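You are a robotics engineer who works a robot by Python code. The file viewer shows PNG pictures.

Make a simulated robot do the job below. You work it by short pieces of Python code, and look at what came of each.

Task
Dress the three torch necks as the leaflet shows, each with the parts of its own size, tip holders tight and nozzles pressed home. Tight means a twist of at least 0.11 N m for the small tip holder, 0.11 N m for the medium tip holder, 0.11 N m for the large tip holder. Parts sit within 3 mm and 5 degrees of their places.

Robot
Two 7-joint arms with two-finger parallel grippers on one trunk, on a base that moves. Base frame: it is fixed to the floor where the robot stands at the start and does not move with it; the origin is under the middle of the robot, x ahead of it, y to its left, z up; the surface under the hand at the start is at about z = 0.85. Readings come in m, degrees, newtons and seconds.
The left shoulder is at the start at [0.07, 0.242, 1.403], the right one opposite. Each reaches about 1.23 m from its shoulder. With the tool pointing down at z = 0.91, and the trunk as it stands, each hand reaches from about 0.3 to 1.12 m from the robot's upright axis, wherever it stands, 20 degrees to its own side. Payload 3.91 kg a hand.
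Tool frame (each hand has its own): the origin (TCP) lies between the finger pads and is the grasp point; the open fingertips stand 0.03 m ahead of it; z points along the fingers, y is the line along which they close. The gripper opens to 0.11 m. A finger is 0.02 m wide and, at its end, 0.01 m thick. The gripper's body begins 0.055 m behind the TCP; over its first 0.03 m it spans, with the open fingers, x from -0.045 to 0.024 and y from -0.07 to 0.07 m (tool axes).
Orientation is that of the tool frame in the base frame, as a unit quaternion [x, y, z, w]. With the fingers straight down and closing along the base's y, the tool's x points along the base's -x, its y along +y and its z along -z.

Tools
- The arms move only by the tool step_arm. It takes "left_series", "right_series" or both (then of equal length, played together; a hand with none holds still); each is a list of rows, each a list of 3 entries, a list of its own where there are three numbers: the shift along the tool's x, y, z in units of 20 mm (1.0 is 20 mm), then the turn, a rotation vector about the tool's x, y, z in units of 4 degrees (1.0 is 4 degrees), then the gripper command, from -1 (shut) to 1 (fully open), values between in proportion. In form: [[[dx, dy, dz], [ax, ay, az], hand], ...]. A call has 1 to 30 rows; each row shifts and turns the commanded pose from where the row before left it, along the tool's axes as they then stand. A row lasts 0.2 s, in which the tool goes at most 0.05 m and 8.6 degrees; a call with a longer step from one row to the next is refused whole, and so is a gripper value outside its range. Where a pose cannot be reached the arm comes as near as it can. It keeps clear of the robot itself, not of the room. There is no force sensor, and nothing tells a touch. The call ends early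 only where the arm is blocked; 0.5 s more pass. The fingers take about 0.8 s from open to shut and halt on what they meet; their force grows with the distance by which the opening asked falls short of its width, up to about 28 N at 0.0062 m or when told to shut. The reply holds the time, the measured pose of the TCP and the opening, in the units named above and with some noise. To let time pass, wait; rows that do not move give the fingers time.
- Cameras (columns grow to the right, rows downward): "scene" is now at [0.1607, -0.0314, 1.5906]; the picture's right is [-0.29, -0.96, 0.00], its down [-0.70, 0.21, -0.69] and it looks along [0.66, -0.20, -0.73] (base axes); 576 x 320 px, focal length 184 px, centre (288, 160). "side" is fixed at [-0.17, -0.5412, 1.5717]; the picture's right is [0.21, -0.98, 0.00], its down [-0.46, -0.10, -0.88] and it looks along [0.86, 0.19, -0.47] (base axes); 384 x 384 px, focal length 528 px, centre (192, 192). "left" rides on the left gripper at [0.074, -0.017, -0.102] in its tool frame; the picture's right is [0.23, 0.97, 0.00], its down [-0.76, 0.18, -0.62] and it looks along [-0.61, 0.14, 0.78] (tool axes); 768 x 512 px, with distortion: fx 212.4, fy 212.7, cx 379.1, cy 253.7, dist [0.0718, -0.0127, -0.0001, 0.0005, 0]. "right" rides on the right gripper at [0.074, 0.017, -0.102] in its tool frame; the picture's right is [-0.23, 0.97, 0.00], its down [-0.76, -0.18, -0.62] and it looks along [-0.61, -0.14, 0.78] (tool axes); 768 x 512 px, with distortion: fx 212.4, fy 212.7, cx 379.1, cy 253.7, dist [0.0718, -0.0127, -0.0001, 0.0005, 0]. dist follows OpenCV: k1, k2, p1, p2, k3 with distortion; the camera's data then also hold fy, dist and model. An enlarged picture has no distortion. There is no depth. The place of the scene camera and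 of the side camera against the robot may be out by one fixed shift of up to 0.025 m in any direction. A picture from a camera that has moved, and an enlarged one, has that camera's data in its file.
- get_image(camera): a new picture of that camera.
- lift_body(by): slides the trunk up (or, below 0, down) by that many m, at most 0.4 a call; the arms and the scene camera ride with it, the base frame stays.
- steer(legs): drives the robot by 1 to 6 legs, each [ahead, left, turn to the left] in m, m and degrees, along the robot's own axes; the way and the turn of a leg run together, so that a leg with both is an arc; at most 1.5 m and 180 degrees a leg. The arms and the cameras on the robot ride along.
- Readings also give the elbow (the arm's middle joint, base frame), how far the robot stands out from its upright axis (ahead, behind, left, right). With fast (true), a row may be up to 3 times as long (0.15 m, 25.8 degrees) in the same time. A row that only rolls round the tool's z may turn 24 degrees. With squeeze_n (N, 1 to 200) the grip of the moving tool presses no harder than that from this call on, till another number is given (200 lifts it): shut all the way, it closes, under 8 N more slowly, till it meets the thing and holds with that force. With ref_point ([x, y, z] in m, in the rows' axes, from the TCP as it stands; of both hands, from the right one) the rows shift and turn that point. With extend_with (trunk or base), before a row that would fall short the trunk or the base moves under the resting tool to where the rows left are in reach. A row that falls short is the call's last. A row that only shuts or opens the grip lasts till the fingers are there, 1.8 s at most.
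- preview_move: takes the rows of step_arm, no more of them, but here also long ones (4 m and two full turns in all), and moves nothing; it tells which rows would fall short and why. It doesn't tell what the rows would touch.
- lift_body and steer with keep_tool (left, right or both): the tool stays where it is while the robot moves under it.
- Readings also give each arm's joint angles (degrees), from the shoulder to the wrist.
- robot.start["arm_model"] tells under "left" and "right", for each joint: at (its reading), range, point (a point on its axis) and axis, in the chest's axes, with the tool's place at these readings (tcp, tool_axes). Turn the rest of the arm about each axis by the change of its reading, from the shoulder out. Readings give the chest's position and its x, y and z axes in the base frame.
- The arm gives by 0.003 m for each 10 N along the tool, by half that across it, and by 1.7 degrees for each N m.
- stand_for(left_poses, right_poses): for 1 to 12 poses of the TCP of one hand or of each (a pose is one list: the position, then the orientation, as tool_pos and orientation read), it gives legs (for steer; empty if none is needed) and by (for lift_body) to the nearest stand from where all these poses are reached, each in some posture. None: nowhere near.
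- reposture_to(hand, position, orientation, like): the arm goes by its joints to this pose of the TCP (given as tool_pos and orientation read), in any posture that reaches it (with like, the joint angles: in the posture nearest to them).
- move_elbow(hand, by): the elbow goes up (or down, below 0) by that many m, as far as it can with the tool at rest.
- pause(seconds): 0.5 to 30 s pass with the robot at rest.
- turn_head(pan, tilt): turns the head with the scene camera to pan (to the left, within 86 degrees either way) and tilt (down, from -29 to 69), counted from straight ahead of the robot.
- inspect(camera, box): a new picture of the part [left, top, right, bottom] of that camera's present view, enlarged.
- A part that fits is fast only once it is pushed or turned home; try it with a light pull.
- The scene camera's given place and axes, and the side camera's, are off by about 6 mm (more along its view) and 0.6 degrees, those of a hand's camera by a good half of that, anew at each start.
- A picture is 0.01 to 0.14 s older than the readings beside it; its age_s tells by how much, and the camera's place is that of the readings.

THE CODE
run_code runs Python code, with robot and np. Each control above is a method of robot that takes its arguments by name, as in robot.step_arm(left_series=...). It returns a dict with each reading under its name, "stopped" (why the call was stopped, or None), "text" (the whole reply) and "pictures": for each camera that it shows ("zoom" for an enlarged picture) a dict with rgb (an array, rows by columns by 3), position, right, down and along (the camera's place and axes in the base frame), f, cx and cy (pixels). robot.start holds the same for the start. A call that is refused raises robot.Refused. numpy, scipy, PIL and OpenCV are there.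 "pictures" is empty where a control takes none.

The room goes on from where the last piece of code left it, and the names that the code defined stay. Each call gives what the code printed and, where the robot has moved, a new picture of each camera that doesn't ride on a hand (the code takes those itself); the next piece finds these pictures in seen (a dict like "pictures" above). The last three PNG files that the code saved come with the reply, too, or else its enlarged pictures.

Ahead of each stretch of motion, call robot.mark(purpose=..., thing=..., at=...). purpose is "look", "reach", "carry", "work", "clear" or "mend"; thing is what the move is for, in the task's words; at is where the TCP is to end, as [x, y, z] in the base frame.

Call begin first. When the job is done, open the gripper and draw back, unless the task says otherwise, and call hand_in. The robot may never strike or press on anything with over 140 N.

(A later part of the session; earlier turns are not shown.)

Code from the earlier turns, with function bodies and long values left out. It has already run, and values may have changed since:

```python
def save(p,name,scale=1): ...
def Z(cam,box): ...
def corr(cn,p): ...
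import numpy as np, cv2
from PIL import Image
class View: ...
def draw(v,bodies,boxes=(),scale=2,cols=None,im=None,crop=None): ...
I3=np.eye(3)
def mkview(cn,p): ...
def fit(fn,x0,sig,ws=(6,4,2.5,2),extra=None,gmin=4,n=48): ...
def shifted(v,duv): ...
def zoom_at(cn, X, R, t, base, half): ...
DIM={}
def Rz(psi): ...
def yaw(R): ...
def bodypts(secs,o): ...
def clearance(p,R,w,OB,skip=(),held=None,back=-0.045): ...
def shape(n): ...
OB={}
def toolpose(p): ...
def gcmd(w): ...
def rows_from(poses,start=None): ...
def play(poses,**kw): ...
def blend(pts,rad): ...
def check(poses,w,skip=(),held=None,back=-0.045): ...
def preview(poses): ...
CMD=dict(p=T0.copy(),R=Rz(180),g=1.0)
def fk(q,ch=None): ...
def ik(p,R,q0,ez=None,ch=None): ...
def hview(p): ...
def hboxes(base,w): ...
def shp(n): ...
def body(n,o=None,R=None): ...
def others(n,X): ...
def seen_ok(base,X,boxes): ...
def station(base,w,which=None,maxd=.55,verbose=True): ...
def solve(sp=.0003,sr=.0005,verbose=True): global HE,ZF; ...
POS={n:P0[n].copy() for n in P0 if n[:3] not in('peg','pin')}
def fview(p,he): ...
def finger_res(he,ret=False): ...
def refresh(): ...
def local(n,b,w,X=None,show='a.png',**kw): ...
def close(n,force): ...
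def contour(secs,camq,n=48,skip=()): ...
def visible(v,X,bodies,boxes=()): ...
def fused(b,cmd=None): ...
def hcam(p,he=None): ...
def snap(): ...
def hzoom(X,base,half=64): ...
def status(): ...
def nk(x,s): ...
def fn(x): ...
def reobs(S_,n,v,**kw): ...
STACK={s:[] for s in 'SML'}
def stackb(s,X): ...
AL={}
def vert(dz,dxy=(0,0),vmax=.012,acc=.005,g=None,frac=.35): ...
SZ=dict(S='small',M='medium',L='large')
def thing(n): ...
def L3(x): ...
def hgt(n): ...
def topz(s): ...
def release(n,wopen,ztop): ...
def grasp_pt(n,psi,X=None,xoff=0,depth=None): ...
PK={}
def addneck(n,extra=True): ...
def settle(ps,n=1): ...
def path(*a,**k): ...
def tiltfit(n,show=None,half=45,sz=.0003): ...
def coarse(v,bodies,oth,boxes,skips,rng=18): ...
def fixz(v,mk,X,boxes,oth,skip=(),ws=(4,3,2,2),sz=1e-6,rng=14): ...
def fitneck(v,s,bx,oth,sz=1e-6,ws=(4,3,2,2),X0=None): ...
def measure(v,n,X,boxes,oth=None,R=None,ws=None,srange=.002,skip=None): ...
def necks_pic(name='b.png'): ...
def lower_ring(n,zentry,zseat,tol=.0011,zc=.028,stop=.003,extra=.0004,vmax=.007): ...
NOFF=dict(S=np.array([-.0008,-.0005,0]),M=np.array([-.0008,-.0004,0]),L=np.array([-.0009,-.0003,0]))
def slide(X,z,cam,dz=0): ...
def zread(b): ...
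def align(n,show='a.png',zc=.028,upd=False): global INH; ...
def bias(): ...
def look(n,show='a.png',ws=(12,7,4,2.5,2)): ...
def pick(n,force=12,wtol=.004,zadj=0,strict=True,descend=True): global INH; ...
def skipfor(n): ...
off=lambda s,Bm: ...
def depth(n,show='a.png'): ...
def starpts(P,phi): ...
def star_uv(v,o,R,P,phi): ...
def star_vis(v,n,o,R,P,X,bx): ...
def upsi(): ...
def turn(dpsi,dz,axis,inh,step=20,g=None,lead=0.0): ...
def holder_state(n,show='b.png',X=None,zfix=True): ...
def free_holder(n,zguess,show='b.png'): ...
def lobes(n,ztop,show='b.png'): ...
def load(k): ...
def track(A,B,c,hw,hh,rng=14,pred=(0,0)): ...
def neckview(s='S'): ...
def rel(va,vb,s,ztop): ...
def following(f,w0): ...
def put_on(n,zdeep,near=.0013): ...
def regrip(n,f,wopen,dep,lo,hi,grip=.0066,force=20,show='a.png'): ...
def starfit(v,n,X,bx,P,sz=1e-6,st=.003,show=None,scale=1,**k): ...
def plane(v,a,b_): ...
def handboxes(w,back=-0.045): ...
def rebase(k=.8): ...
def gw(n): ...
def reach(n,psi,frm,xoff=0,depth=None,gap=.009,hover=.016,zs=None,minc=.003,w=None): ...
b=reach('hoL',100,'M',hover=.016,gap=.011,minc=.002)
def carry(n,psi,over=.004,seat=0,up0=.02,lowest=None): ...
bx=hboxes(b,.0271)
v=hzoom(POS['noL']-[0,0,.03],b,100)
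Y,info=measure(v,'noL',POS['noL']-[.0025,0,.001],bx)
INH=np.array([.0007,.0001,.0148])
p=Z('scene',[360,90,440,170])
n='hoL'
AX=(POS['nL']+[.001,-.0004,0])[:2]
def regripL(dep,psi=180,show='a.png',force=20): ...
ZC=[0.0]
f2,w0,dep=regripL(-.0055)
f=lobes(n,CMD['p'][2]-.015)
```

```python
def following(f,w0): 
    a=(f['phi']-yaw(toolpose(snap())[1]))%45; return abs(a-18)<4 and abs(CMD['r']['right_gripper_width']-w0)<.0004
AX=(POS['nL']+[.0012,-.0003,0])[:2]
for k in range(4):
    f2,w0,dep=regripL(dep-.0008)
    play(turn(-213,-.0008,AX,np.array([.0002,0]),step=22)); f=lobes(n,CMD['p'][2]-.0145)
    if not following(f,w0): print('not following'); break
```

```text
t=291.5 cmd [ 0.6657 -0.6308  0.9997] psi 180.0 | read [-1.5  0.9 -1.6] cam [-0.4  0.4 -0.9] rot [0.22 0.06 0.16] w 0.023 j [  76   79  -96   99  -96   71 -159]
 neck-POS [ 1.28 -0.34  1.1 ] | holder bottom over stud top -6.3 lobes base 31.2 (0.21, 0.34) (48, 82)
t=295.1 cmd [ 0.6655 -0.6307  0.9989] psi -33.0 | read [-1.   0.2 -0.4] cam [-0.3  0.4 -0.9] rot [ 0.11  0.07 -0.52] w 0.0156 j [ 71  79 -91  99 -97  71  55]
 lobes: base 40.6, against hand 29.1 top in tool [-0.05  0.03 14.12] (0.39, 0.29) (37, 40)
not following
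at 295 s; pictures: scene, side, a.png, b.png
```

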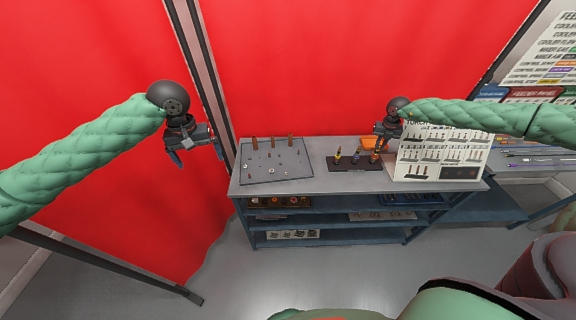

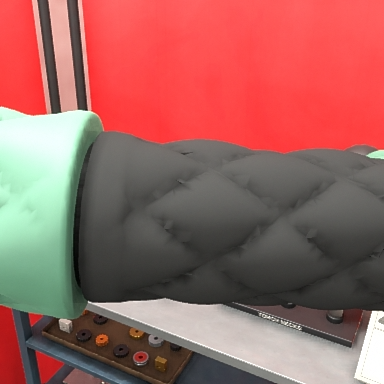

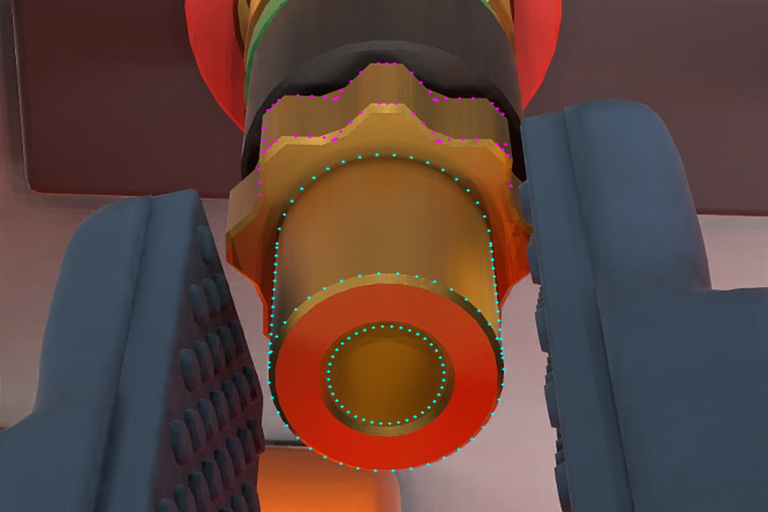

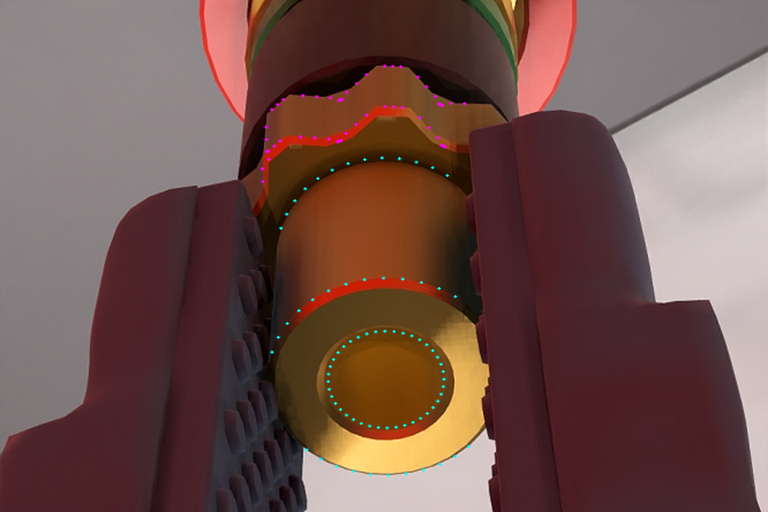

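```python
def relang(f): return (f['phi']-yaw(toolpose(snap())[1]))%45
def wrap45(a): return (a+22.5)%45-22.5
for k in range(3):
    f2,w0,dep=regripL(dep-.00075); a0=relang(lobes(n,CMD['p'][2]-.0145,show=None))
    play(turn(-213,-.0008,AX,np.array([.0002,0]),step=22)); f=lobes(n,CMD['p'][2]-.0145); da=wrap45(relang(f)-a0); print('slip',round(da,1))
    if da>3 or da<-14: print('not following'); break
```

```text
t=298.3 cmd [ 0.6657 -0.6308  0.9993] psi 180.0 | read [-1.6 -0.3 -0.6] cam [-1.1  0.5 -2.1] rot [-0.04 -0.18 -0.11] w 0.0228 j [  76   79  -97  100  -96   70 -158]
 neck-POS [ 2.05 -0.59  1.34] | holder bottom over stud top -7.2 lobes base 40.8 (0.22, 0.35) (53, 83)
t=299.1 cmd [ 0.6657 -0.6308  0.9993] psi 180.0 | read [-1.2 -0.5 -0.7] cam [-1.2  0.7 -1.8] rot [ 0.07 -0.2  -0.04] w 0.0161 j [  76   79  -97  100  -96   70 -158]
 lobes: base 40.6, against hand 40.7 top in tool [-0.32 -0.04 14.83] (0.1, 0.46) (35, 43)
t=301.9 cmd [ 0.6655 -0.6307  0.9985] psi -33.0 | read [-0.9 -0.2 -0.9] cam [-0.6 -0.7 -1.4] rot [ 0.12 -0.14 -0.23] w 0.0161 j [ 72  79 -92  99 -97  71  54]
 lobes: base 9.0, against hand 42.2 top in tool [ 0.15  0.01 14.28] (0.3, 0.3) (37, 37)
slip 1.6
t=305.9 cmd [ 0.6657 -0.6308  0.9987] psi 180.0 | read [-0.5  0.4 -1.9] cam [-0.3  0.3 -1.9] rot [0.06 0.13 0.12] w 0.0229 j [  74   79  -94   99  -97   71 -159]
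 neck-POS [ 1.03 -0.5   1.78] | holder bottom over stud top -7.7 lobes base 8.9 (0.13, 0.37) (46, 83)
t=306.6 cmd [ 0.6657 -0.6308  0.9987] psi 180.0 | read [-0.2  0.4 -2. ] cam [-0.7  0.5 -2.5] rot [ 0.06 -0.03 -0.01] w 0.0156 j [  74   79  -94   99  -97   70 -158]
 lobes: base 9.4, against hand 9.4 top in tool [ 1.47  0.18 12.36] (0.32, 0.6) (34, 46)
t=309.4 cmd [ 0.6655 -0.6307  0.9979] psi -33.0 | read [-1.8  0.2 -2.2] cam [-2.2 -0.  -1.9] rot [ 0.19  0.21 -0.27] w 0.0152 j [ 72  79 -92  99 -97  71  55]
 lobes: base 27.2, against hand 15.4 top in tool [ 1.22  0.03 13.7 ] (0.15, 0.21) (35, 31)
slip 6.0
not following
at 309 s; pictures: scene, side, a.png, b.png
```

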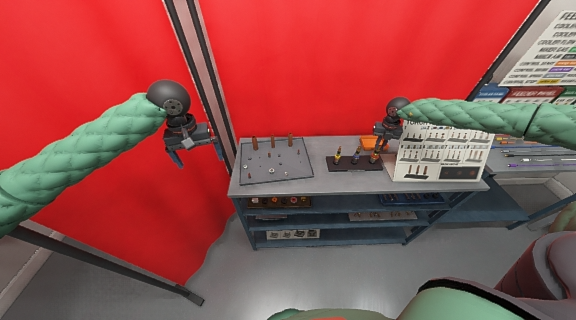

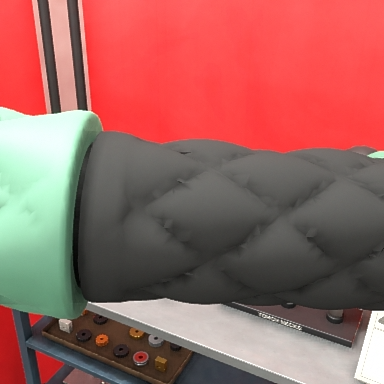

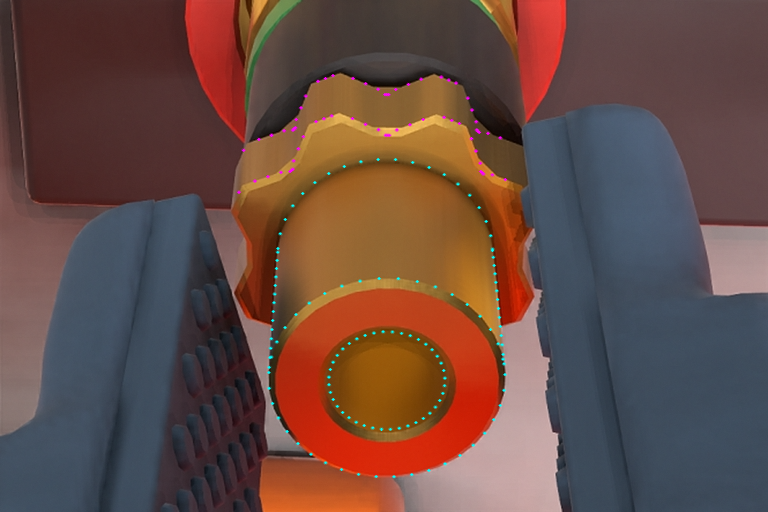

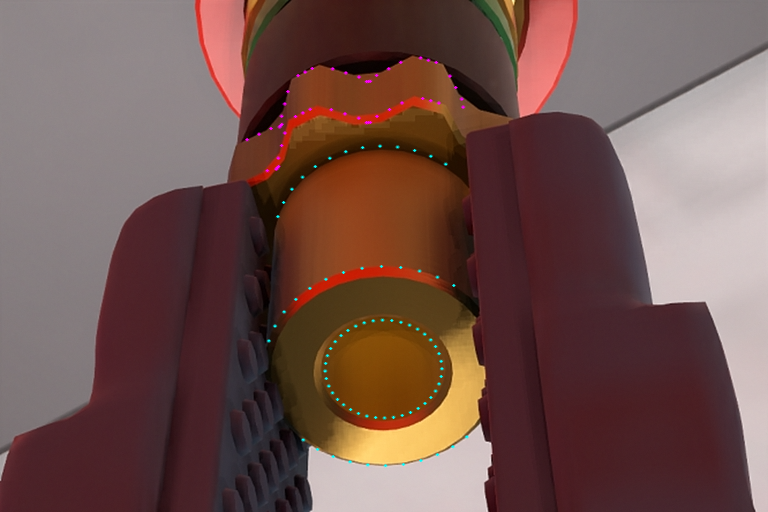

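```python
f2,w0,dep=regripL(dep-.00075)
play(turn(-213,-.0008,AX,np.array([.0002,0]),step=22)); f=lobes(n,CMD['p'][2]-.0145)
tg_=[a for a in (f['phi']-17+45*np.arange(0,9)) if 140<a<=185][-1]; print(tg_)
f2,w0,dep=regripL(dep-.00075,psi=tg_); a0=relang(lobes(n,CMD['p'][2]-.0145,show=None))
play(turn(-112.5,-.0004,AX,np.array([.0002,0]),step=16)); f=lobes(n,CMD['p'][2]-.0145); da=wrap45(relang(f)-a0); print('slip',round(da,1))
```

```text
t=312.8 cmd [ 0.6657 -0.6308  0.9985] psi 180.0 | read [-0.9  1.3 -0.5] cam [-1.2  0.6 -1.6] rot [0.24 0.12 0.23] w 0.0233 j [  75   79  -95   99  -96   70 -159]
 neck-POS [ 1.07 -0.59  1.82] | holder bottom over stud top -8.4 lobes base 27.3 (0.18, 0.25) (46, 83)
t=316.5 cmd [ 0.6655 -0.6307  0.9977] psi -33.0 | read [-1.6  1.3 -2.6] cam [ 0.6  1.  -2.4] rot [ 0.05  0.   -0.14] w 0.0154 j [ 75  79 -95  99 -97  71  55]
 lobes: base 37.1, against hand 25.2 top in tool [ 0.66  0.04 14.1 ] (0.27, 0.19) (39, 34)
155.0773360290296
t=320.2 cmd [ 0.6657 -0.6308  0.998 ] psi 155.1 | read [-2.4  0.6 -1.3] cam [ 0.1  0.1 -1.8] rot [-0.02 -0.14  0.2 ] w 0.0238 j [  73   79  -93   99  -97   70 -134]
 neck-POS [ 1.82 -0.29  1.08] | holder bottom over stud top -8.5 lobes base 36.8 (0.08, 0.3) (45, 84)
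t=321.4 cmd [ 0.6657 -0.6308  0.998 ] psi 155.1 | read [-2.3  2.2 -3. ] cam [-0.3  1.2 -1.8] rot [ 0.07 -0.02 -0.17] w 0.015 j [  73   79  -93   99  -97   71 -134]
 lobes: base 36.8, against hand 16.9 top in tool [-0.59 -0.02 14.56] (0.1, 0.33) (33, 35)
t=323.7 cmd [ 0.6656 -0.6309  0.9976] psi 42.6 | read [ 0.5  1.4 -1.4] cam [ 0.3  1.5 -0.9] rot [ 0.34 -0.14 -0.02] w 0.015 j [ 73  79 -93  99 -97  70 -21]
 lobes: base 14.7, against hand 17.2 top in tool [-0.25 -0.01 14.15] (0.11, 0.11) (35, 31)
slip 0.2
at 324 s; pictures: scene, side, a.png, b.png
```

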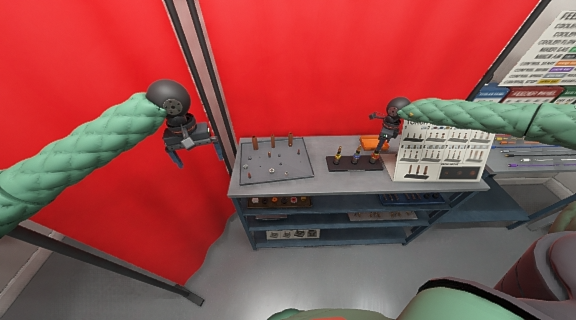

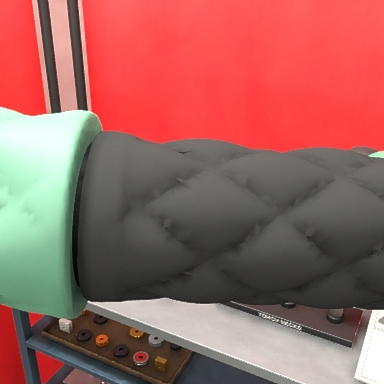

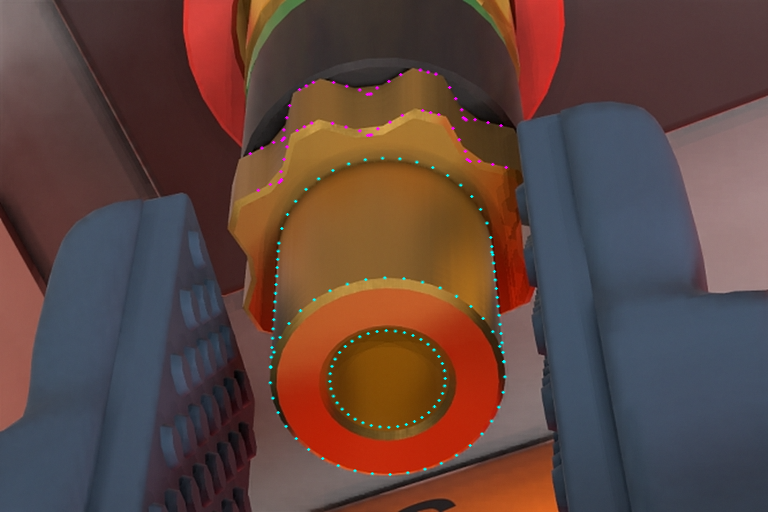

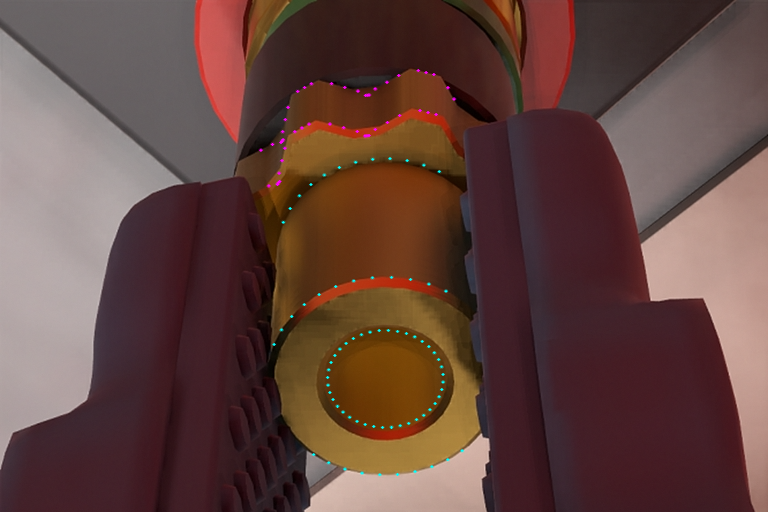

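```python
play(turn(-74,-.0002,AX,np.array([.0,0]),step=8),squeeze_n=200); f=lobes(n,CMD['p'][2]-.0145); da=wrap45(relang(f)-a0); print('slip',round(da,1))
```

```text
t=326.1 cmd [ 0.6657 -0.6308  0.9974] psi -31.4 | read [-1.4  1.7 -1. ] cam [-1.8  0.7 -1.5] rot [ 0.11 -0.02  0.31] w 0.0155 j [ 71  79 -91  99 -97  71  53]
 lobes: base 41.8, against hand 27.9 top in tool [ 1.03 -0.03 14.13] (0.19, 0.26) (39, 34)
slip 11.0
at 326 s; pictures: scene, side, b.png
```

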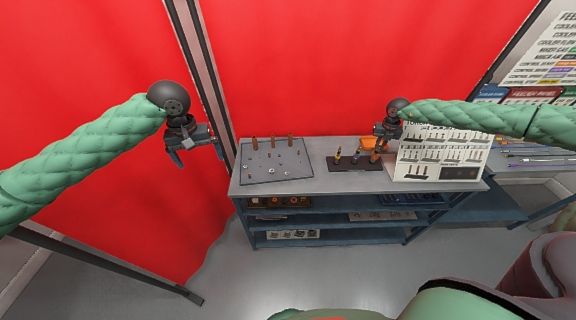

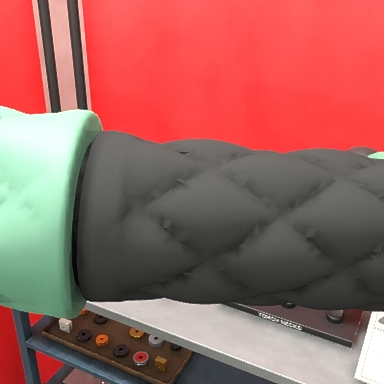

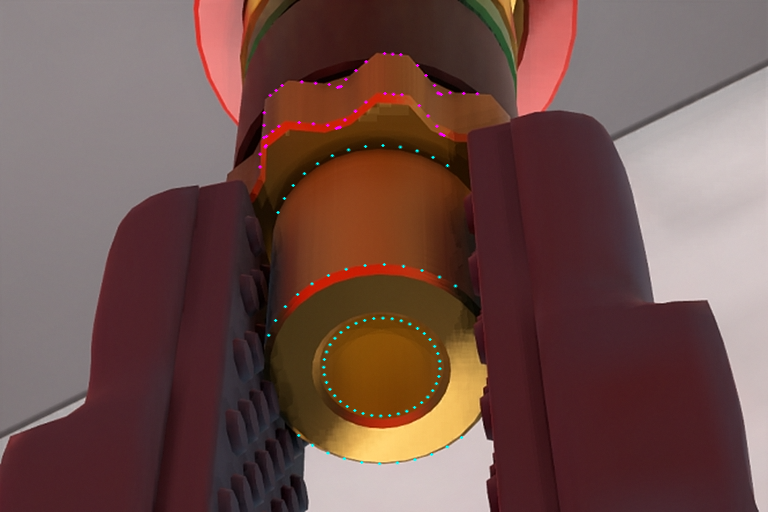

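```python
release('hoL',.025,POS['nL'][2]-.010+hgt('hoL')); b=status()
CMD['p']=CMD['p']+[-.0010,.0007,-.0015]
for s in 'SML': NOFF[s]=np.array([0.0001,-.0001,0])
print([(a,clearance(grasp_pt('whS',a),Rz(a),gw('whS')+.009,OB,skip=('whS',))[:2]) for a in range(-15,60,15)])
b=reach('whS',0,'L',hover=.015,gap=.009,minc=.002)
necks_pic('b.png')
```

```text
t=326.9 cmd [ 0.6657 -0.6308  0.9974] psi -31.4 | read [-1.7 -0.4 -2.4] cam [-2.3 -0.3 -2.1] rot [ 0.18 -0.02 -0.21] w 0.0252 j [ 71  79 -91  99 -97  71  53]
[(-15, (np.float64(0.0164), 'wall')), (0, (np.float64(0.0155), 'wall')), (15, (np.float64(0.0104), 'wall')), (30, (np.float64(0.0066), 'wall')), (45, (np.float64(0.0044), 'wall'))]
reach whS rows 17 zs 1.029 0.012 clear (np.float64(0.0157), 'hoL', 0, 0) (np.float64(0.0024), 'hoL', 0, 1) at grasp (np.float64(0.0155), 'wall', 2) every row is in reach
t=331.2 cmd [ 0.7192 -0.1792  0.9151] psi -0.0 | read [ 0.  -0.6 -0.1] cam [-1.2 -1.3 -0.5] rot [ 0.06  0.08 -0.19] w 0.0252 j [  71   44  -97  103 -109   74   63]
  whS seen-POS [0.54 0.95 0.15] free z 0.08 in tool [ 0.6  -0.9  44.85] {'n': 157, 'med': 0.13, 'inl': 0.96}
at 331 s; pictures: scene, side, a.png, b.png
```

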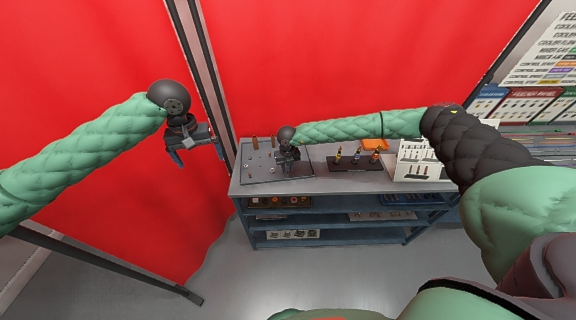

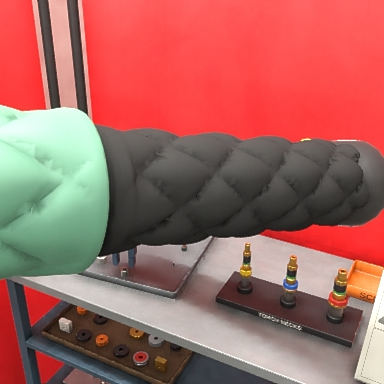

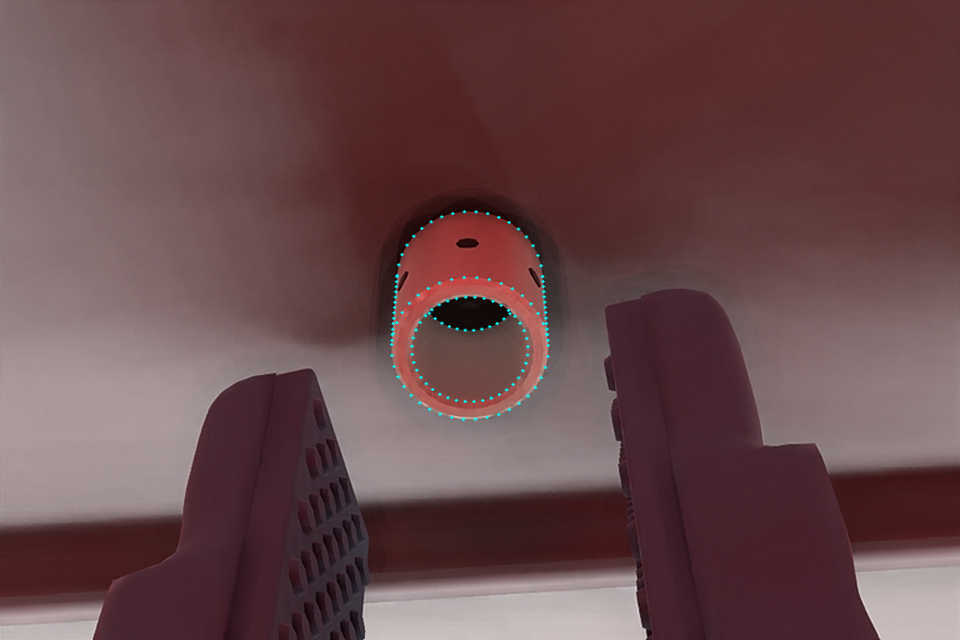

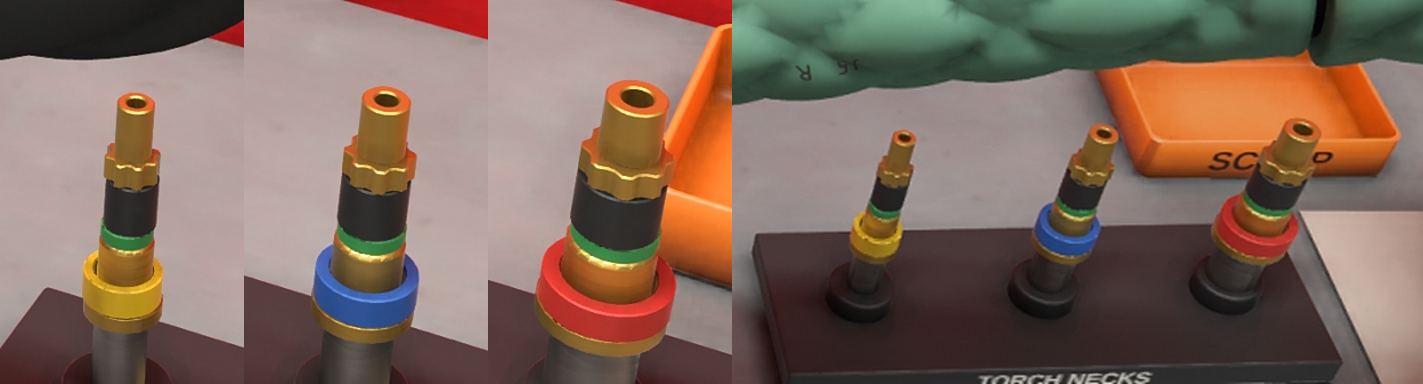

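```python
def side_views(dz=-.015,half=32):
    bs=robot.get_image(camera='side')['pictures']['side']; R,t=corr('side',bs)
    return {s:mkview('side',zoom_at('side',POS['n'+s]+[0,0,dz],R,t,bs,half)) for s in 'SML'}
def side_heights(v,s,parts):
    X=POS['n'+s]; X=X+coarse(v,[body('n'+s,X)],stackb(s,X),[],[()],12)
    def fn(x):
        vv=shifted(v,x[:2]); Bs={k:(shp(k),np.r_[X[:2],POS[k][2]+(x[2+parts.index(k)] if k in parts else 0)],I3) for k in STACK[s]}; nb=body('n'+s,X)
        return [(vv,nb,list(Bs.values()),[],())]+[(vv,Bs[k],[nb]+[Bs[o] for o in Bs if o!=k],[],skipfor(k)) for k in parts]
    x,info=fit(fn,np.zeros(2+len(parts)),[2,2]+[.001]*len(parts),ws=(4,3,2,2))
    print(s,{k:round((POS[k][2]+x[2+i]-POS['n'+s][2])*1e3,1) for i,k in enumerate(parts)},'expected',{k:round((POS[k][2]-POS['n'+s][2])*1e3,1) for k in parts},info)
    L=fn(x); return draw(L[0][0],[L[0][1]]+L[0][2],scale=2)[:,190:580],x
SV=side_views(); ims=[]
for s in 'SML': im,x=side_heights(SV[s],s,['col'+s,'bl'+s,'ho'+s]); ims.append(im)
Image.fromarray(np.hstack(ims)).save('a.png')
```

```text
S {'colS': np.float64(-44.4), 'blS': np.float64(-10.3), 'hoS': np.float64(15.7)} expected {'colS': np.float64(-44.6), 'blS': np.float64(-10.4), 'hoS': np.float64(15.6)} {'n': 414, 'med': 0.4, 'inl': 0.79}
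M {'colM': np.float64(-44.3), 'blM': np.float64(-10.1), 'hoM': np.float64(15.8)} expected {'colM': np.float64(-44.5), 'blM': np.float64(-10.4), 'hoM': np.float64(15.1)} {'n': 411, 'med': 0.46, 'inl': 0.81}
L {'colL': np.float64(-44.7), 'blL': np.float64(-10.6), 'hoL': np.float64(15.9)} expected {'colL': np.float64(-44.6), 'blL': np.float64(-10.4), 'hoL': np.float64(15.3)} {'n': 403, 'med': 0.54, 'inl': 0.76}
at 331 s; pictures: a.png
```

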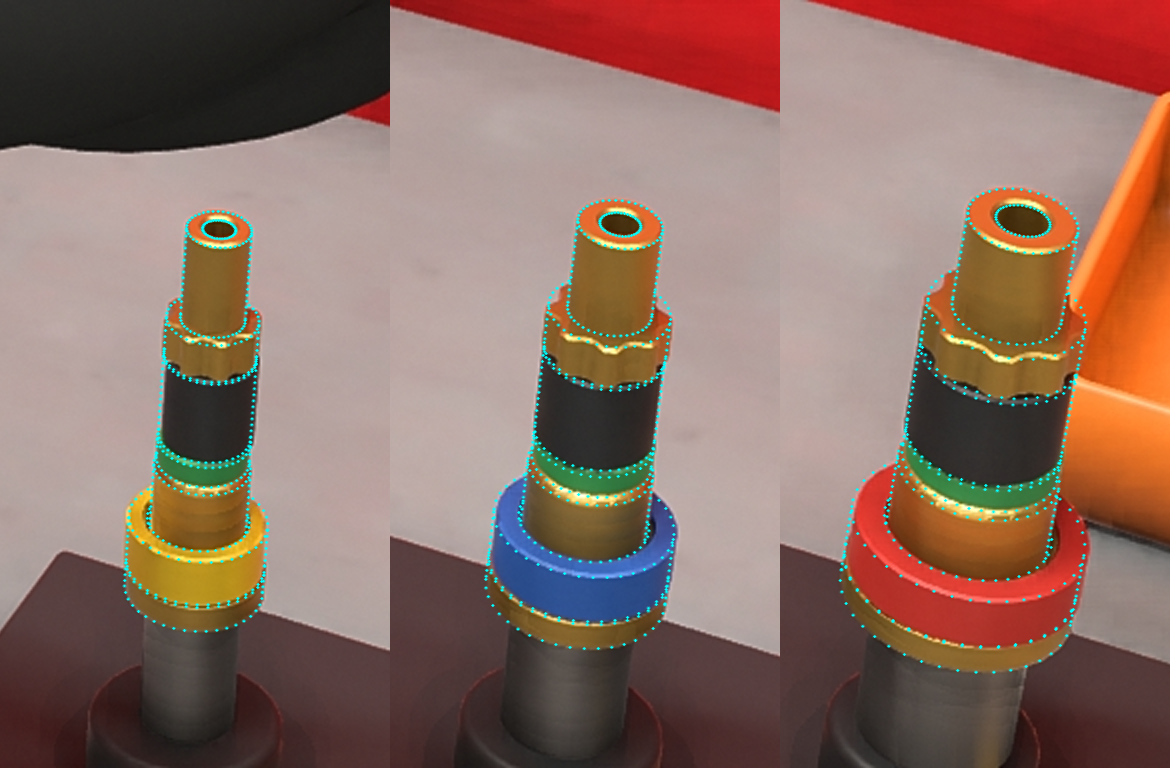

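```python
for s in 'SML':
    POS['ho'+s][2]=POS['n'+s][2]+.0156; DIM['ho'+s][3]=25.5; DIM['ho'+s][4]=7.6
DIM['hoS'][1]=8.15; DIM['hoM'][1]=10.15; DIM['hoL'][1]=12.4; DIM['hoL'][2]=4.25; refresh()
def fitneck(v,s,bx,oth,sz=1e-6,ws=(4,3,2,2),X0=None):
    ho='ho'+s in STACK[s]; dzh=POS['ho'+s][2]-POS['n'+s][2]
    def items(X):
        nb=body('n'+s,X); K=dict(zip(STACK[s],stackb(s,X))); L=[(v,nb,list(K.values())+oth,bx,())]
        if ho: L.append((v,K['ho'+s],[K[k] for k in K if k!='ho'+s]+oth,bx,skipfor('ho'+s)))
        return L
    X=X0
    if X0 is None:
        X=POS['n'+s]+NOFF[s]; L=items(X); X=X+coarse(v,[a[1] for a in L],L[0][2],bx,[a[4] for a in L],20)
    x,info=fit(lambda x:items(X+x),[0,0,0],[.003,.003,sz],ws=ws); return X+x,info
pick('whS',force=12)
carry('whS',40,over=.0035,seat=POS['nS'][2]-.002,up0=.025); d=align('whS',upd=True,zc=.012); x=tiltfit('whS',None,45)
```

```text
t=332.3 cmd [ 0.7196 -0.1785  0.8892] psi -0.0 | read [-0.6 -0.7 -0.7] cam [-0.2 -0.4 -2.1] rot [ 0.06  0.13 -0.14] w 0.0252 j [  69   43  -97  101 -110   72   63]
  whS seen-POS [-0.01 -0.09  0.71] free z 0.3 in tool [ 0.04  0.11 18.41] {'n': 151, 'med': 0.16, 'inl': 0.93}
closed: w 0.0148 expected 0.0158 t 333.5
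 in hand [ 0.04  0.   18.41]
carry whS rows 13 zs 1.032 (np.float64(0.0366), 'wall', 8, 0) (np.float64(0.0035), 'hoS', 8, 9) every row is in reach
t=337.0 cmd [ 0.7138 -0.4469  1.0184] psi 40.0 | read [-1.6 -0.  -0. ] cam [-1.1 -0.9 -0.1] rot [-0.09  0.   -0.12] w 0.0148 j [  78   67  -96  106 -100   75    0]
 part in tool [ 1.06 -0.01 18.7 ] free [ 0.85 -0.08 19.14] {'n': 92, 'med': 0.33, 'inl': 0.86} 
 neck-POS [1.05 0.92 0.68] free z 1.11 read 0.06 {'n': 127, 'med': 0.31, 'inl': 0.82}
 OFFSET [0.17 0.39] (tool) [ 0.38 -0.19] bottom over stud top 18.1
 tilt about tool x,y [-0.2 -0.2] top shift [-0.01 -0.04  0.17] bottom shift [-0.07  0.02  0.17] {'n': 90, 'med': 0.3, 'inl': 0.77}
at 337 s; pictures: scene, side, a.png
```

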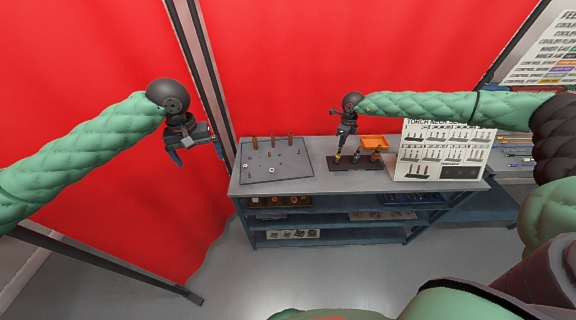

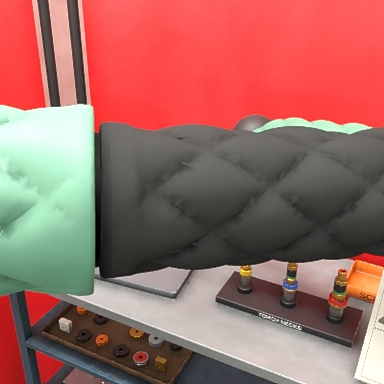

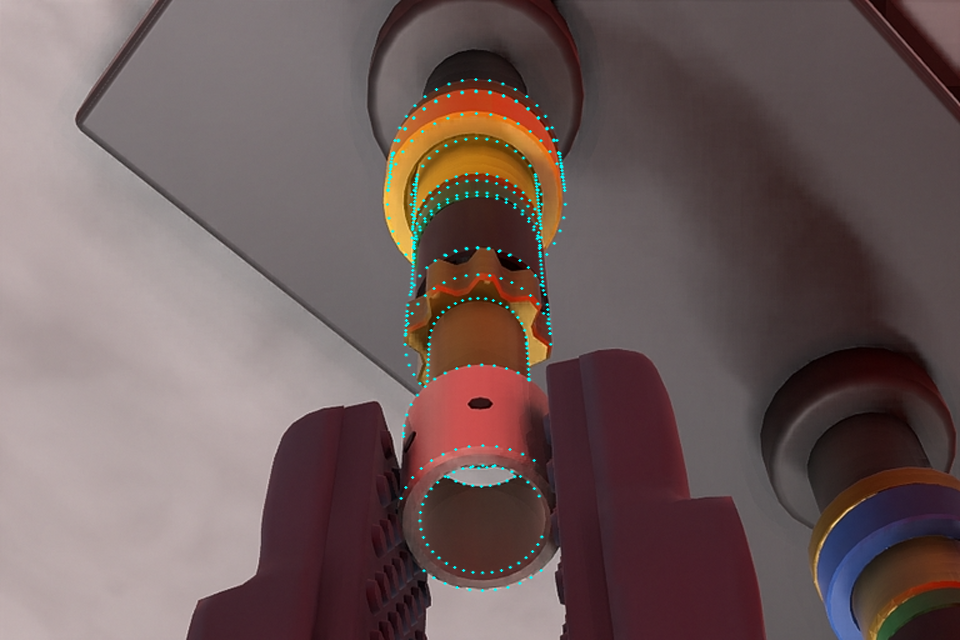

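```python
def slide_on(n,zseat,tol=.0006,zc=.012,extra=.0004,vmax=.006,show='a.png'):
    s=n[-1]; B=[bias()]; d=off(s,.85*B[0]+.15*NOFF[s]); Bm=B[0]
    if np.linalg.norm(d)>tol:
        zb=AL['Y'][2]-hgt(n); room=zb-(topz(s)+B[0][2])-.0022
        play(vert(-max(room,.0003),d,frac=1.0)); status(); align(n,zc=zc,show=None); B.append(bias()); Bm=.4*B[0]+.6*B[1]; d=off(s,Bm)
        assert np.linalg.norm(d)<.0008
    zb=AL['Y'][2]-hgt(n); tot=zseat+.7*Bm[2]+extra-zb
    ps=vert(-.004,d,vmax=.002,acc=.004,frac=.3); ps=ps[:-1] if len(ps)>2 else ps
    sv=dict(CMD); CMD['p']=ps[-1][0]; ps2=vert(sv['p'][2]+tot-CMD['p'][2],vmax=vmax,acc=.003); CMD.update(sv)
    play(ps+ps2); status(); d=align(n,zc=zc,show=show)
    dB=np.r_[Bm[:2],0]-NOFF[s]
    for o in 'SML': NOFF[o]=NOFF[o]+dB*(.8 if o==s else .5)
slide_on('whS',POS['nS'][2]-.002)
```

```text
t=338.6 cmd [ 0.7138 -0.4466  0.9985] psi 40.0 | read [-1.4 -1.2  0.5] cam [ 0.1 -0.3 -0.8] rot [-0.17  0.07 -0.13] w 0.0148 j [  77   66  -96  105 -100   74    0]
 part in tool [ 1.1  -0.02 18.7 ] free [ 0.65 -0.14 19.56] {'n': 71, 'med': 0.47, 'inl': 0.77} 
 neck-POS [0.61 0.42 0.03] free z -0.03 read 0.16 {'n': 193, 'med': 0.42, 'inl': 0.79}
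 OFFSET [-0.29 -0.36] (tool) [-0.45  0.09] bottom over stud top -1.2
at 339 s; pictures: scene, side, a.png
```

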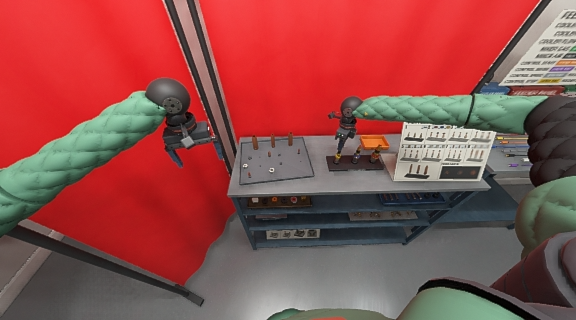

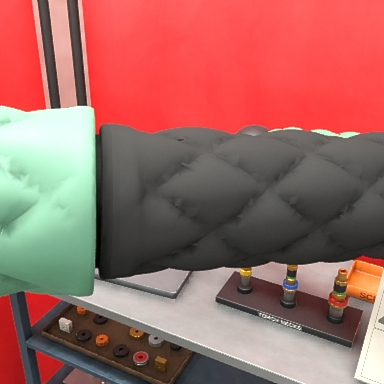

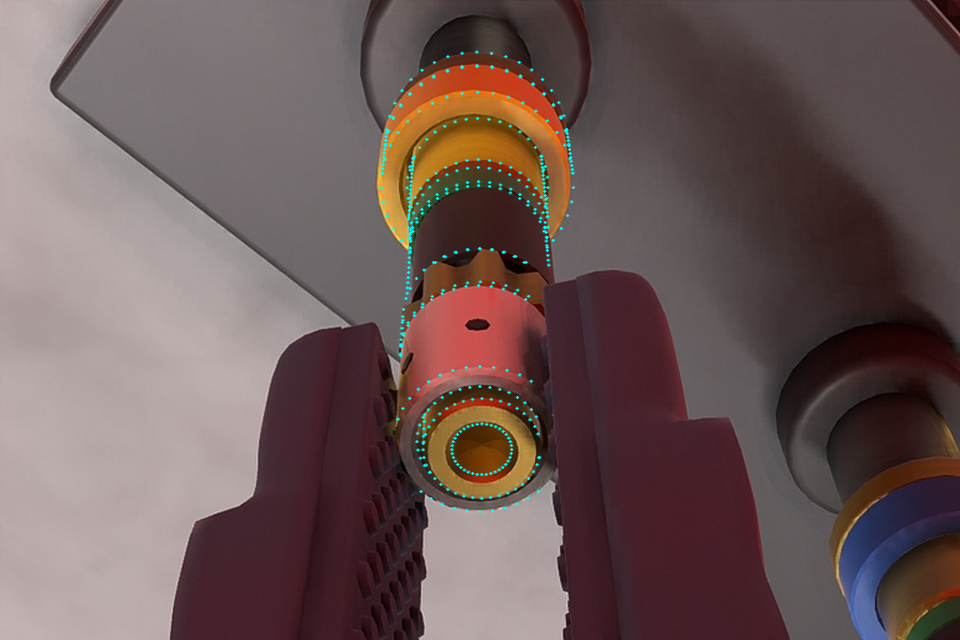

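```python
release('whS',gw('whS')+.012,POS['nS'][2]-.002+.0005+.016)
print([(a,clearance(grasp_pt('whM',a),Rz(a),gw('whM')+.009,OB,skip=('whM',))[:2]) for a in range(45,125,15)])
b=reach('whM',80,'S',hover=.015,gap=.009)
pick('whM',force=12)
carry('whM',80,over=.004,seat=POS['nM'][2]-.002,up0=.03); d=align('whM',upd=True,zc=.012); x=tiltfit('whM',None,45)
```

```text
[(45, (np.float64(0.0012), 'wall')), (60, (np.float64(0.0056), 'wall')), (75, (np.float64(0.0114), 'wall')), (90, (np.float64(0.0107), 'wall')), (105, (np.float64(0.005), 'wall')), (120, (np.float64(0.0008), 'wall'))]
reach whM rows 18 zs 1.030 0.012 clear (np.float64(0.0157), 'whM', 2, 14) (np.float64(0.006), 'whS', 0, 0) at grasp (np.float64(0.0135), 'wall', 2) every row is in reach
t=344.1 cmd [0.8245 0.0123 0.9152] psi 80.0 | read [-2.1 -1.4 -0.1] cam [-1.3 -1.1  0.5] rot [-0.05  0.19  0.05] w 0.0279 j [  74   21  -98   81 -103   74  -17]
  whM seen-POS [ 0.77  0.46 -0.01] free z 0.15 in tool [ 0.65  0.82 45.  ] {'n': 161, 'med': 0.19, 'inl': 0.99}
t=345.3 cmd [0.8251 0.0127 0.8892] psi 80.0 | read [-1.4 -0.8 -1. ] cam [-1.8 -1.3  0.1] rot [-0.07  0.19 -0.01] w 0.0279 j [  73   20  -99   79 -104   73  -17]
  whM seen-POS [0.78 0.29 0.27] free z 0.19 in tool [ 0.45  0.78 18.72] {'n': 156, 'med': 0.21, 'inl': 0.97}
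closed: w 0.0186 expected 0.0196 t 346.4
 in hand [ 0.45  0.   18.72]
carry whM rows 20 zs 1.033 (np.float64(0.0179), 'hoS', 8, 12) (np.float64(0.004), 'hoM', 8, 16) every row is in reach
t=351.5 cmd [ 0.6895 -0.5386  1.0191] psi 80.0 | read [-1.1 -2.2  0.6] cam [ 0.  -2.3  0.2] rot [-0.16  0.26 -0.08] w 0.0186 j [ 80  74 -98 104 -98  73 -49]
 part in tool [ 0.28 -0.06 18.66] free [ 0.34 -0.05 18.57] {'n': 114, 'med': 0.28, 'inl': 0.97} 
 neck-POS [ 0.3   0.48 -0.  ] free z 0.18 read -0.37 {'n': 138, 'med': 0.44, 'inl': 0.84}
 OFFSET [-0.1   0.28] (tool) [ 0.26 -0.14] bottom over stud top 19.7
 tilt about tool x,y [ 0.1 -0.2] top shift [0.04 0.04 0.01] bottom shift [-0.01 -0.    0.01] {'n': 114, 'med': 0.36, 'inl': 0.91}
at 352 s; pictures: scene, side, a.png
```

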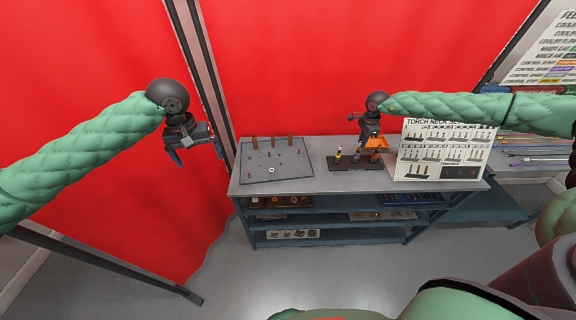

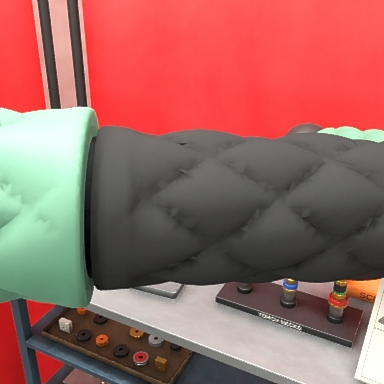

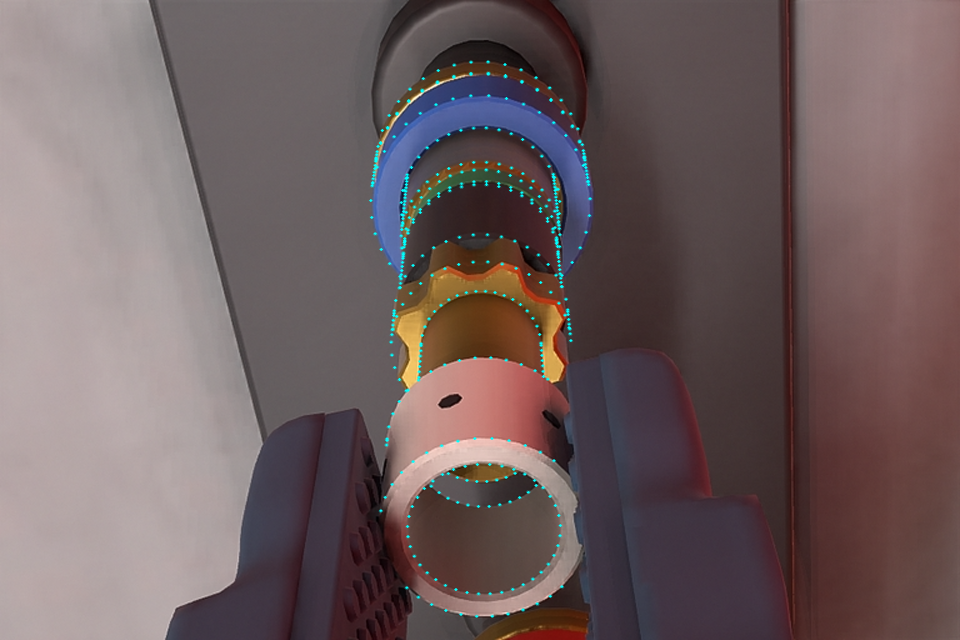

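```python
slide_on('whM',POS['nM'][2]-.002)
```

```text
t=353.3 cmd [ 0.6895 -0.5383  0.9979] psi 80.0 | read [-0.7  0.   0.7] cam [-1.2  0.2 -1. ] rot [-0.07  0.11 -0.1 ] w 0.0186 j [  80   73 -100  103  -98   71  -49]
 part in tool [ 0.23 -0.08 18.66] free [ 0.22 -0.08 18.68] {'n': 80, 'med': 0.29, 'inl': 0.91} 
 neck-POS [ 0.76  0.28 -0.25] free z -0.49 read 0.16 {'n': 207, 'med': 0.49, 'inl': 0.74}
 OFFSET [ 0.39 -0.17] (tool) [-0.1   0.42] bottom over stud top -1.4
at 353 s; pictures: scene, side, a.png
```

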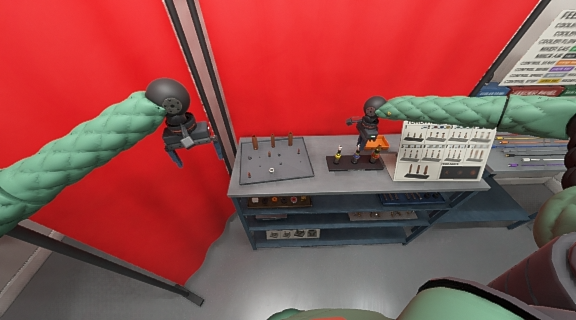

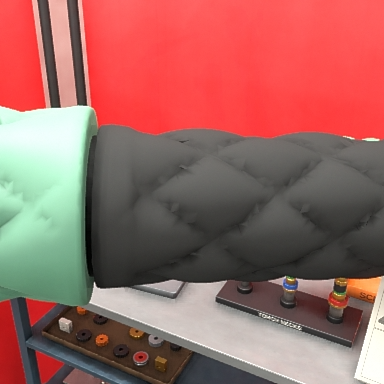

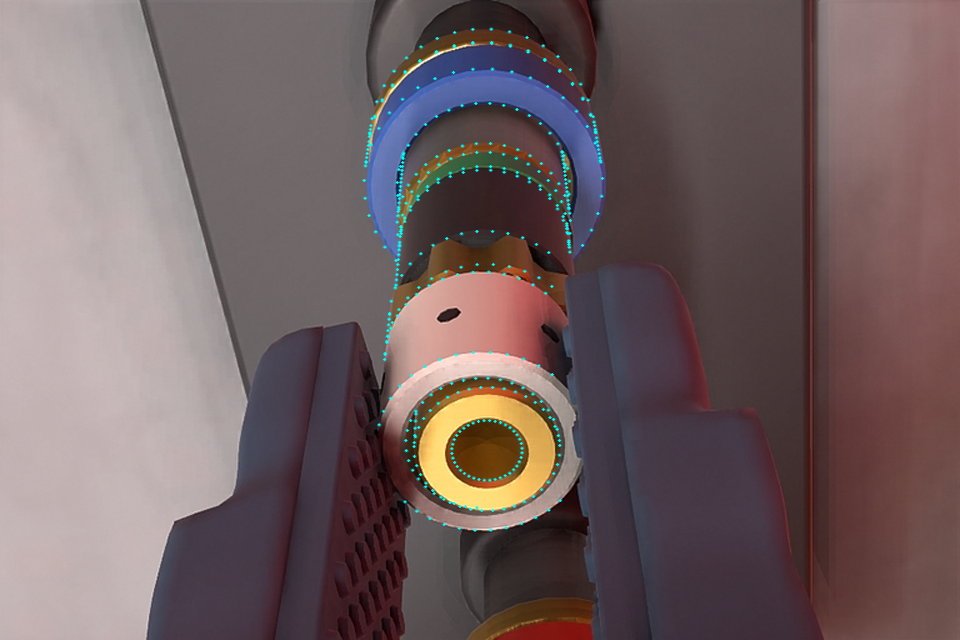

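```python
release('whM',gw('whM')+.013,POS['nM'][2]-.002+.0005+.016)
b=reach('whL',80,'M',hover=.015,gap=.009)
S=station(b,CMD['r']['right_gripper_width'],which=['tiL','tiM','tiS','noS','noM','noL'],maxd=.35)
pick('whL',force=12)
carry('whL',80,over=.004,seat=POS['nL'][2]-.002,up0=.03); d=align('whL',upd=True,zc=.012); x=tiltfit('whL',None,50)
```

```text
reach whL rows 17 zs 1.029 0.012 clear (np.float64(0.0157), 'whL', 2, 13) (np.float64(0.0062), 'whM', 2, 0) at grasp (np.float64(0.0292), 'wall', 2) every row is in reach
t=358.6 cmd [ 0.7574 -0.1115  0.9152] psi 80.0 | read [-1.7 -1.   0. ] cam [-1.1 -0.6 -1.4] rot [-0.07  0.24 -0.07] w 0.0327 j [  74   36 -100   97 -106   73  -15]
  whL seen-POS [1.5  0.68 0.35] free z 0.17 in tool [ 1.01  1.54 44.65] {'n': 163, 'med': 0.13, 'inl': 0.99}
  tiL [0.9 1.2 1. ] {'n': 88, 'med': 0.4, 'inl': 0.85, 'dr': -1.5} 
t=359.6 cmd [ 0.7586 -0.111   0.8894] psi 80.0 | read [-0.9  0.1 -0.5] cam [-0.6 -0.1 -1.6] rot [-0.07  0.19 -0.04] w 0.0327 j [  72   34 -101   95 -107   71  -16]
  whL seen-POS [ 0.6  -0.3   0.53] free z 0.25 in tool [-0.16  0.7  18.73] {'n': 159, 'med': 0.23, 'inl': 0.98}
closed: w 0.0236 expected 0.0241 t 360.8
 in hand [-0.16  0.   18.73]
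carry whL rows 19 zs 1.033 (np.float64(0.018), 'hoS', 8, 9) (np.float64(0.004), 'hoL', 8, 15) every row is in reach
t=365.6 cmd [ 0.665  -0.6299  1.0192] psi 80.0 | read [-1.  -0.1 -0.4] cam [-1.5 -1.1 -0.7] rot [-0.18  0.15 -0.08] w 0.0236 j [ 78  80 -97 100 -96  72 -58]
 part in tool [ 0.01 -0.03 18.91] free [-0.15 -0.07 19.19] {'n': 134, 'med': 0.28, 'inl': 0.92} 
 neck-POS [0.93 0.37 0.78] free z 1.04 read 0.52 {'n': 147, 'med': 0.47, 'inl': 0.78}
 OFFSET [ 0.54 -0.18] (tool) [-0.08  0.56] bottom over stud top 18.6
 tilt about tool x,y [-0.1 -0. ] top shift [-0.12 -0.03  0.25] bottom shift [-0.12 -0.01  0.25] {'n': 131, 'med': 0.21, 'inl': 0.98}
at 366 s; pictures: scene, side, a.png
```

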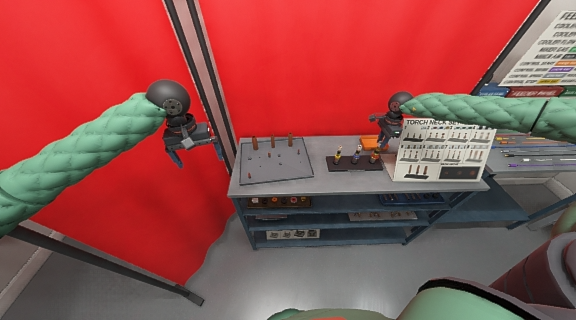

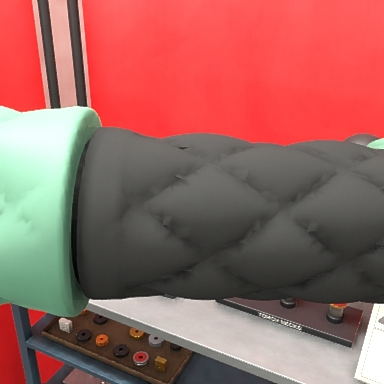

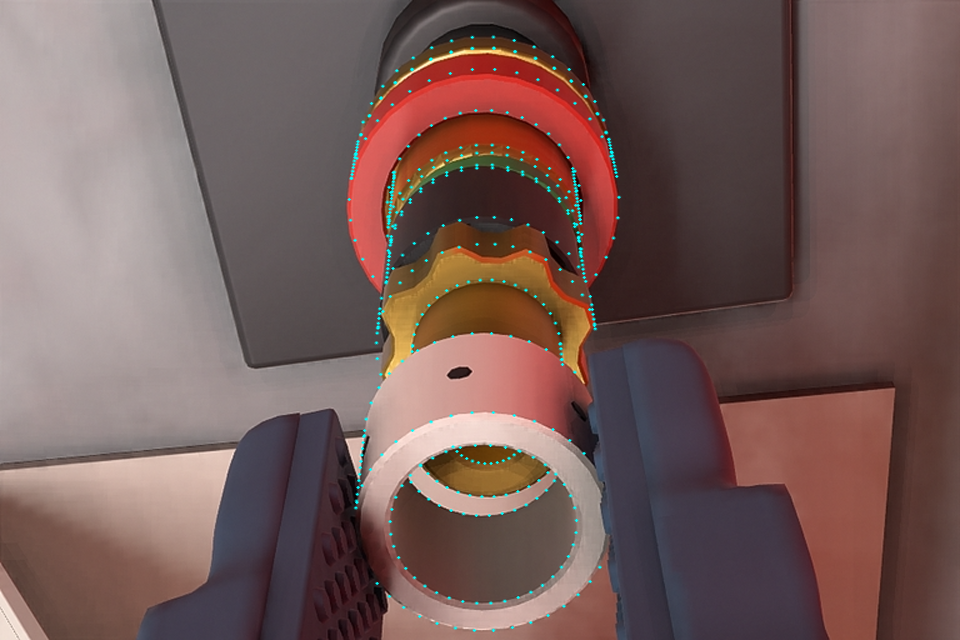

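```python
slide_on('whL',POS['nL'][2]-.002); print(NOFF)
```

```text
t=367.4 cmd [ 0.6654 -0.63    0.9987] psi 80.0 | read [-1.7  0.2 -0.5] cam [-0.6 -0.5  0.3] rot [-0.05  0.02 -0.06] w 0.0235 j [ 76  79 -97  99 -96  70 -58]
 part in tool [-1.47 -0.22 18.91] free [-2.18 -0.31 19.96] {'n': 60, 'med': 0.89, 'inl': 0.58} 
 neck-POS [0.93 0.37 0.52] free z 0.81 read 0.12 {'n': 189, 'med': 0.66, 'inl': 0.71}
 OFFSET [0.48 1.36] (tool) [1.42 0.23] bottom over stud top -1.6
{'S': array([0.001 , 0.0007, 0.    ]), 'M': array([0.0006, 0.0004, 0.    ]), 'L': array([0.0008, 0.0004, 0.    ])}
at 367 s; pictures: scene, side, a.png
```

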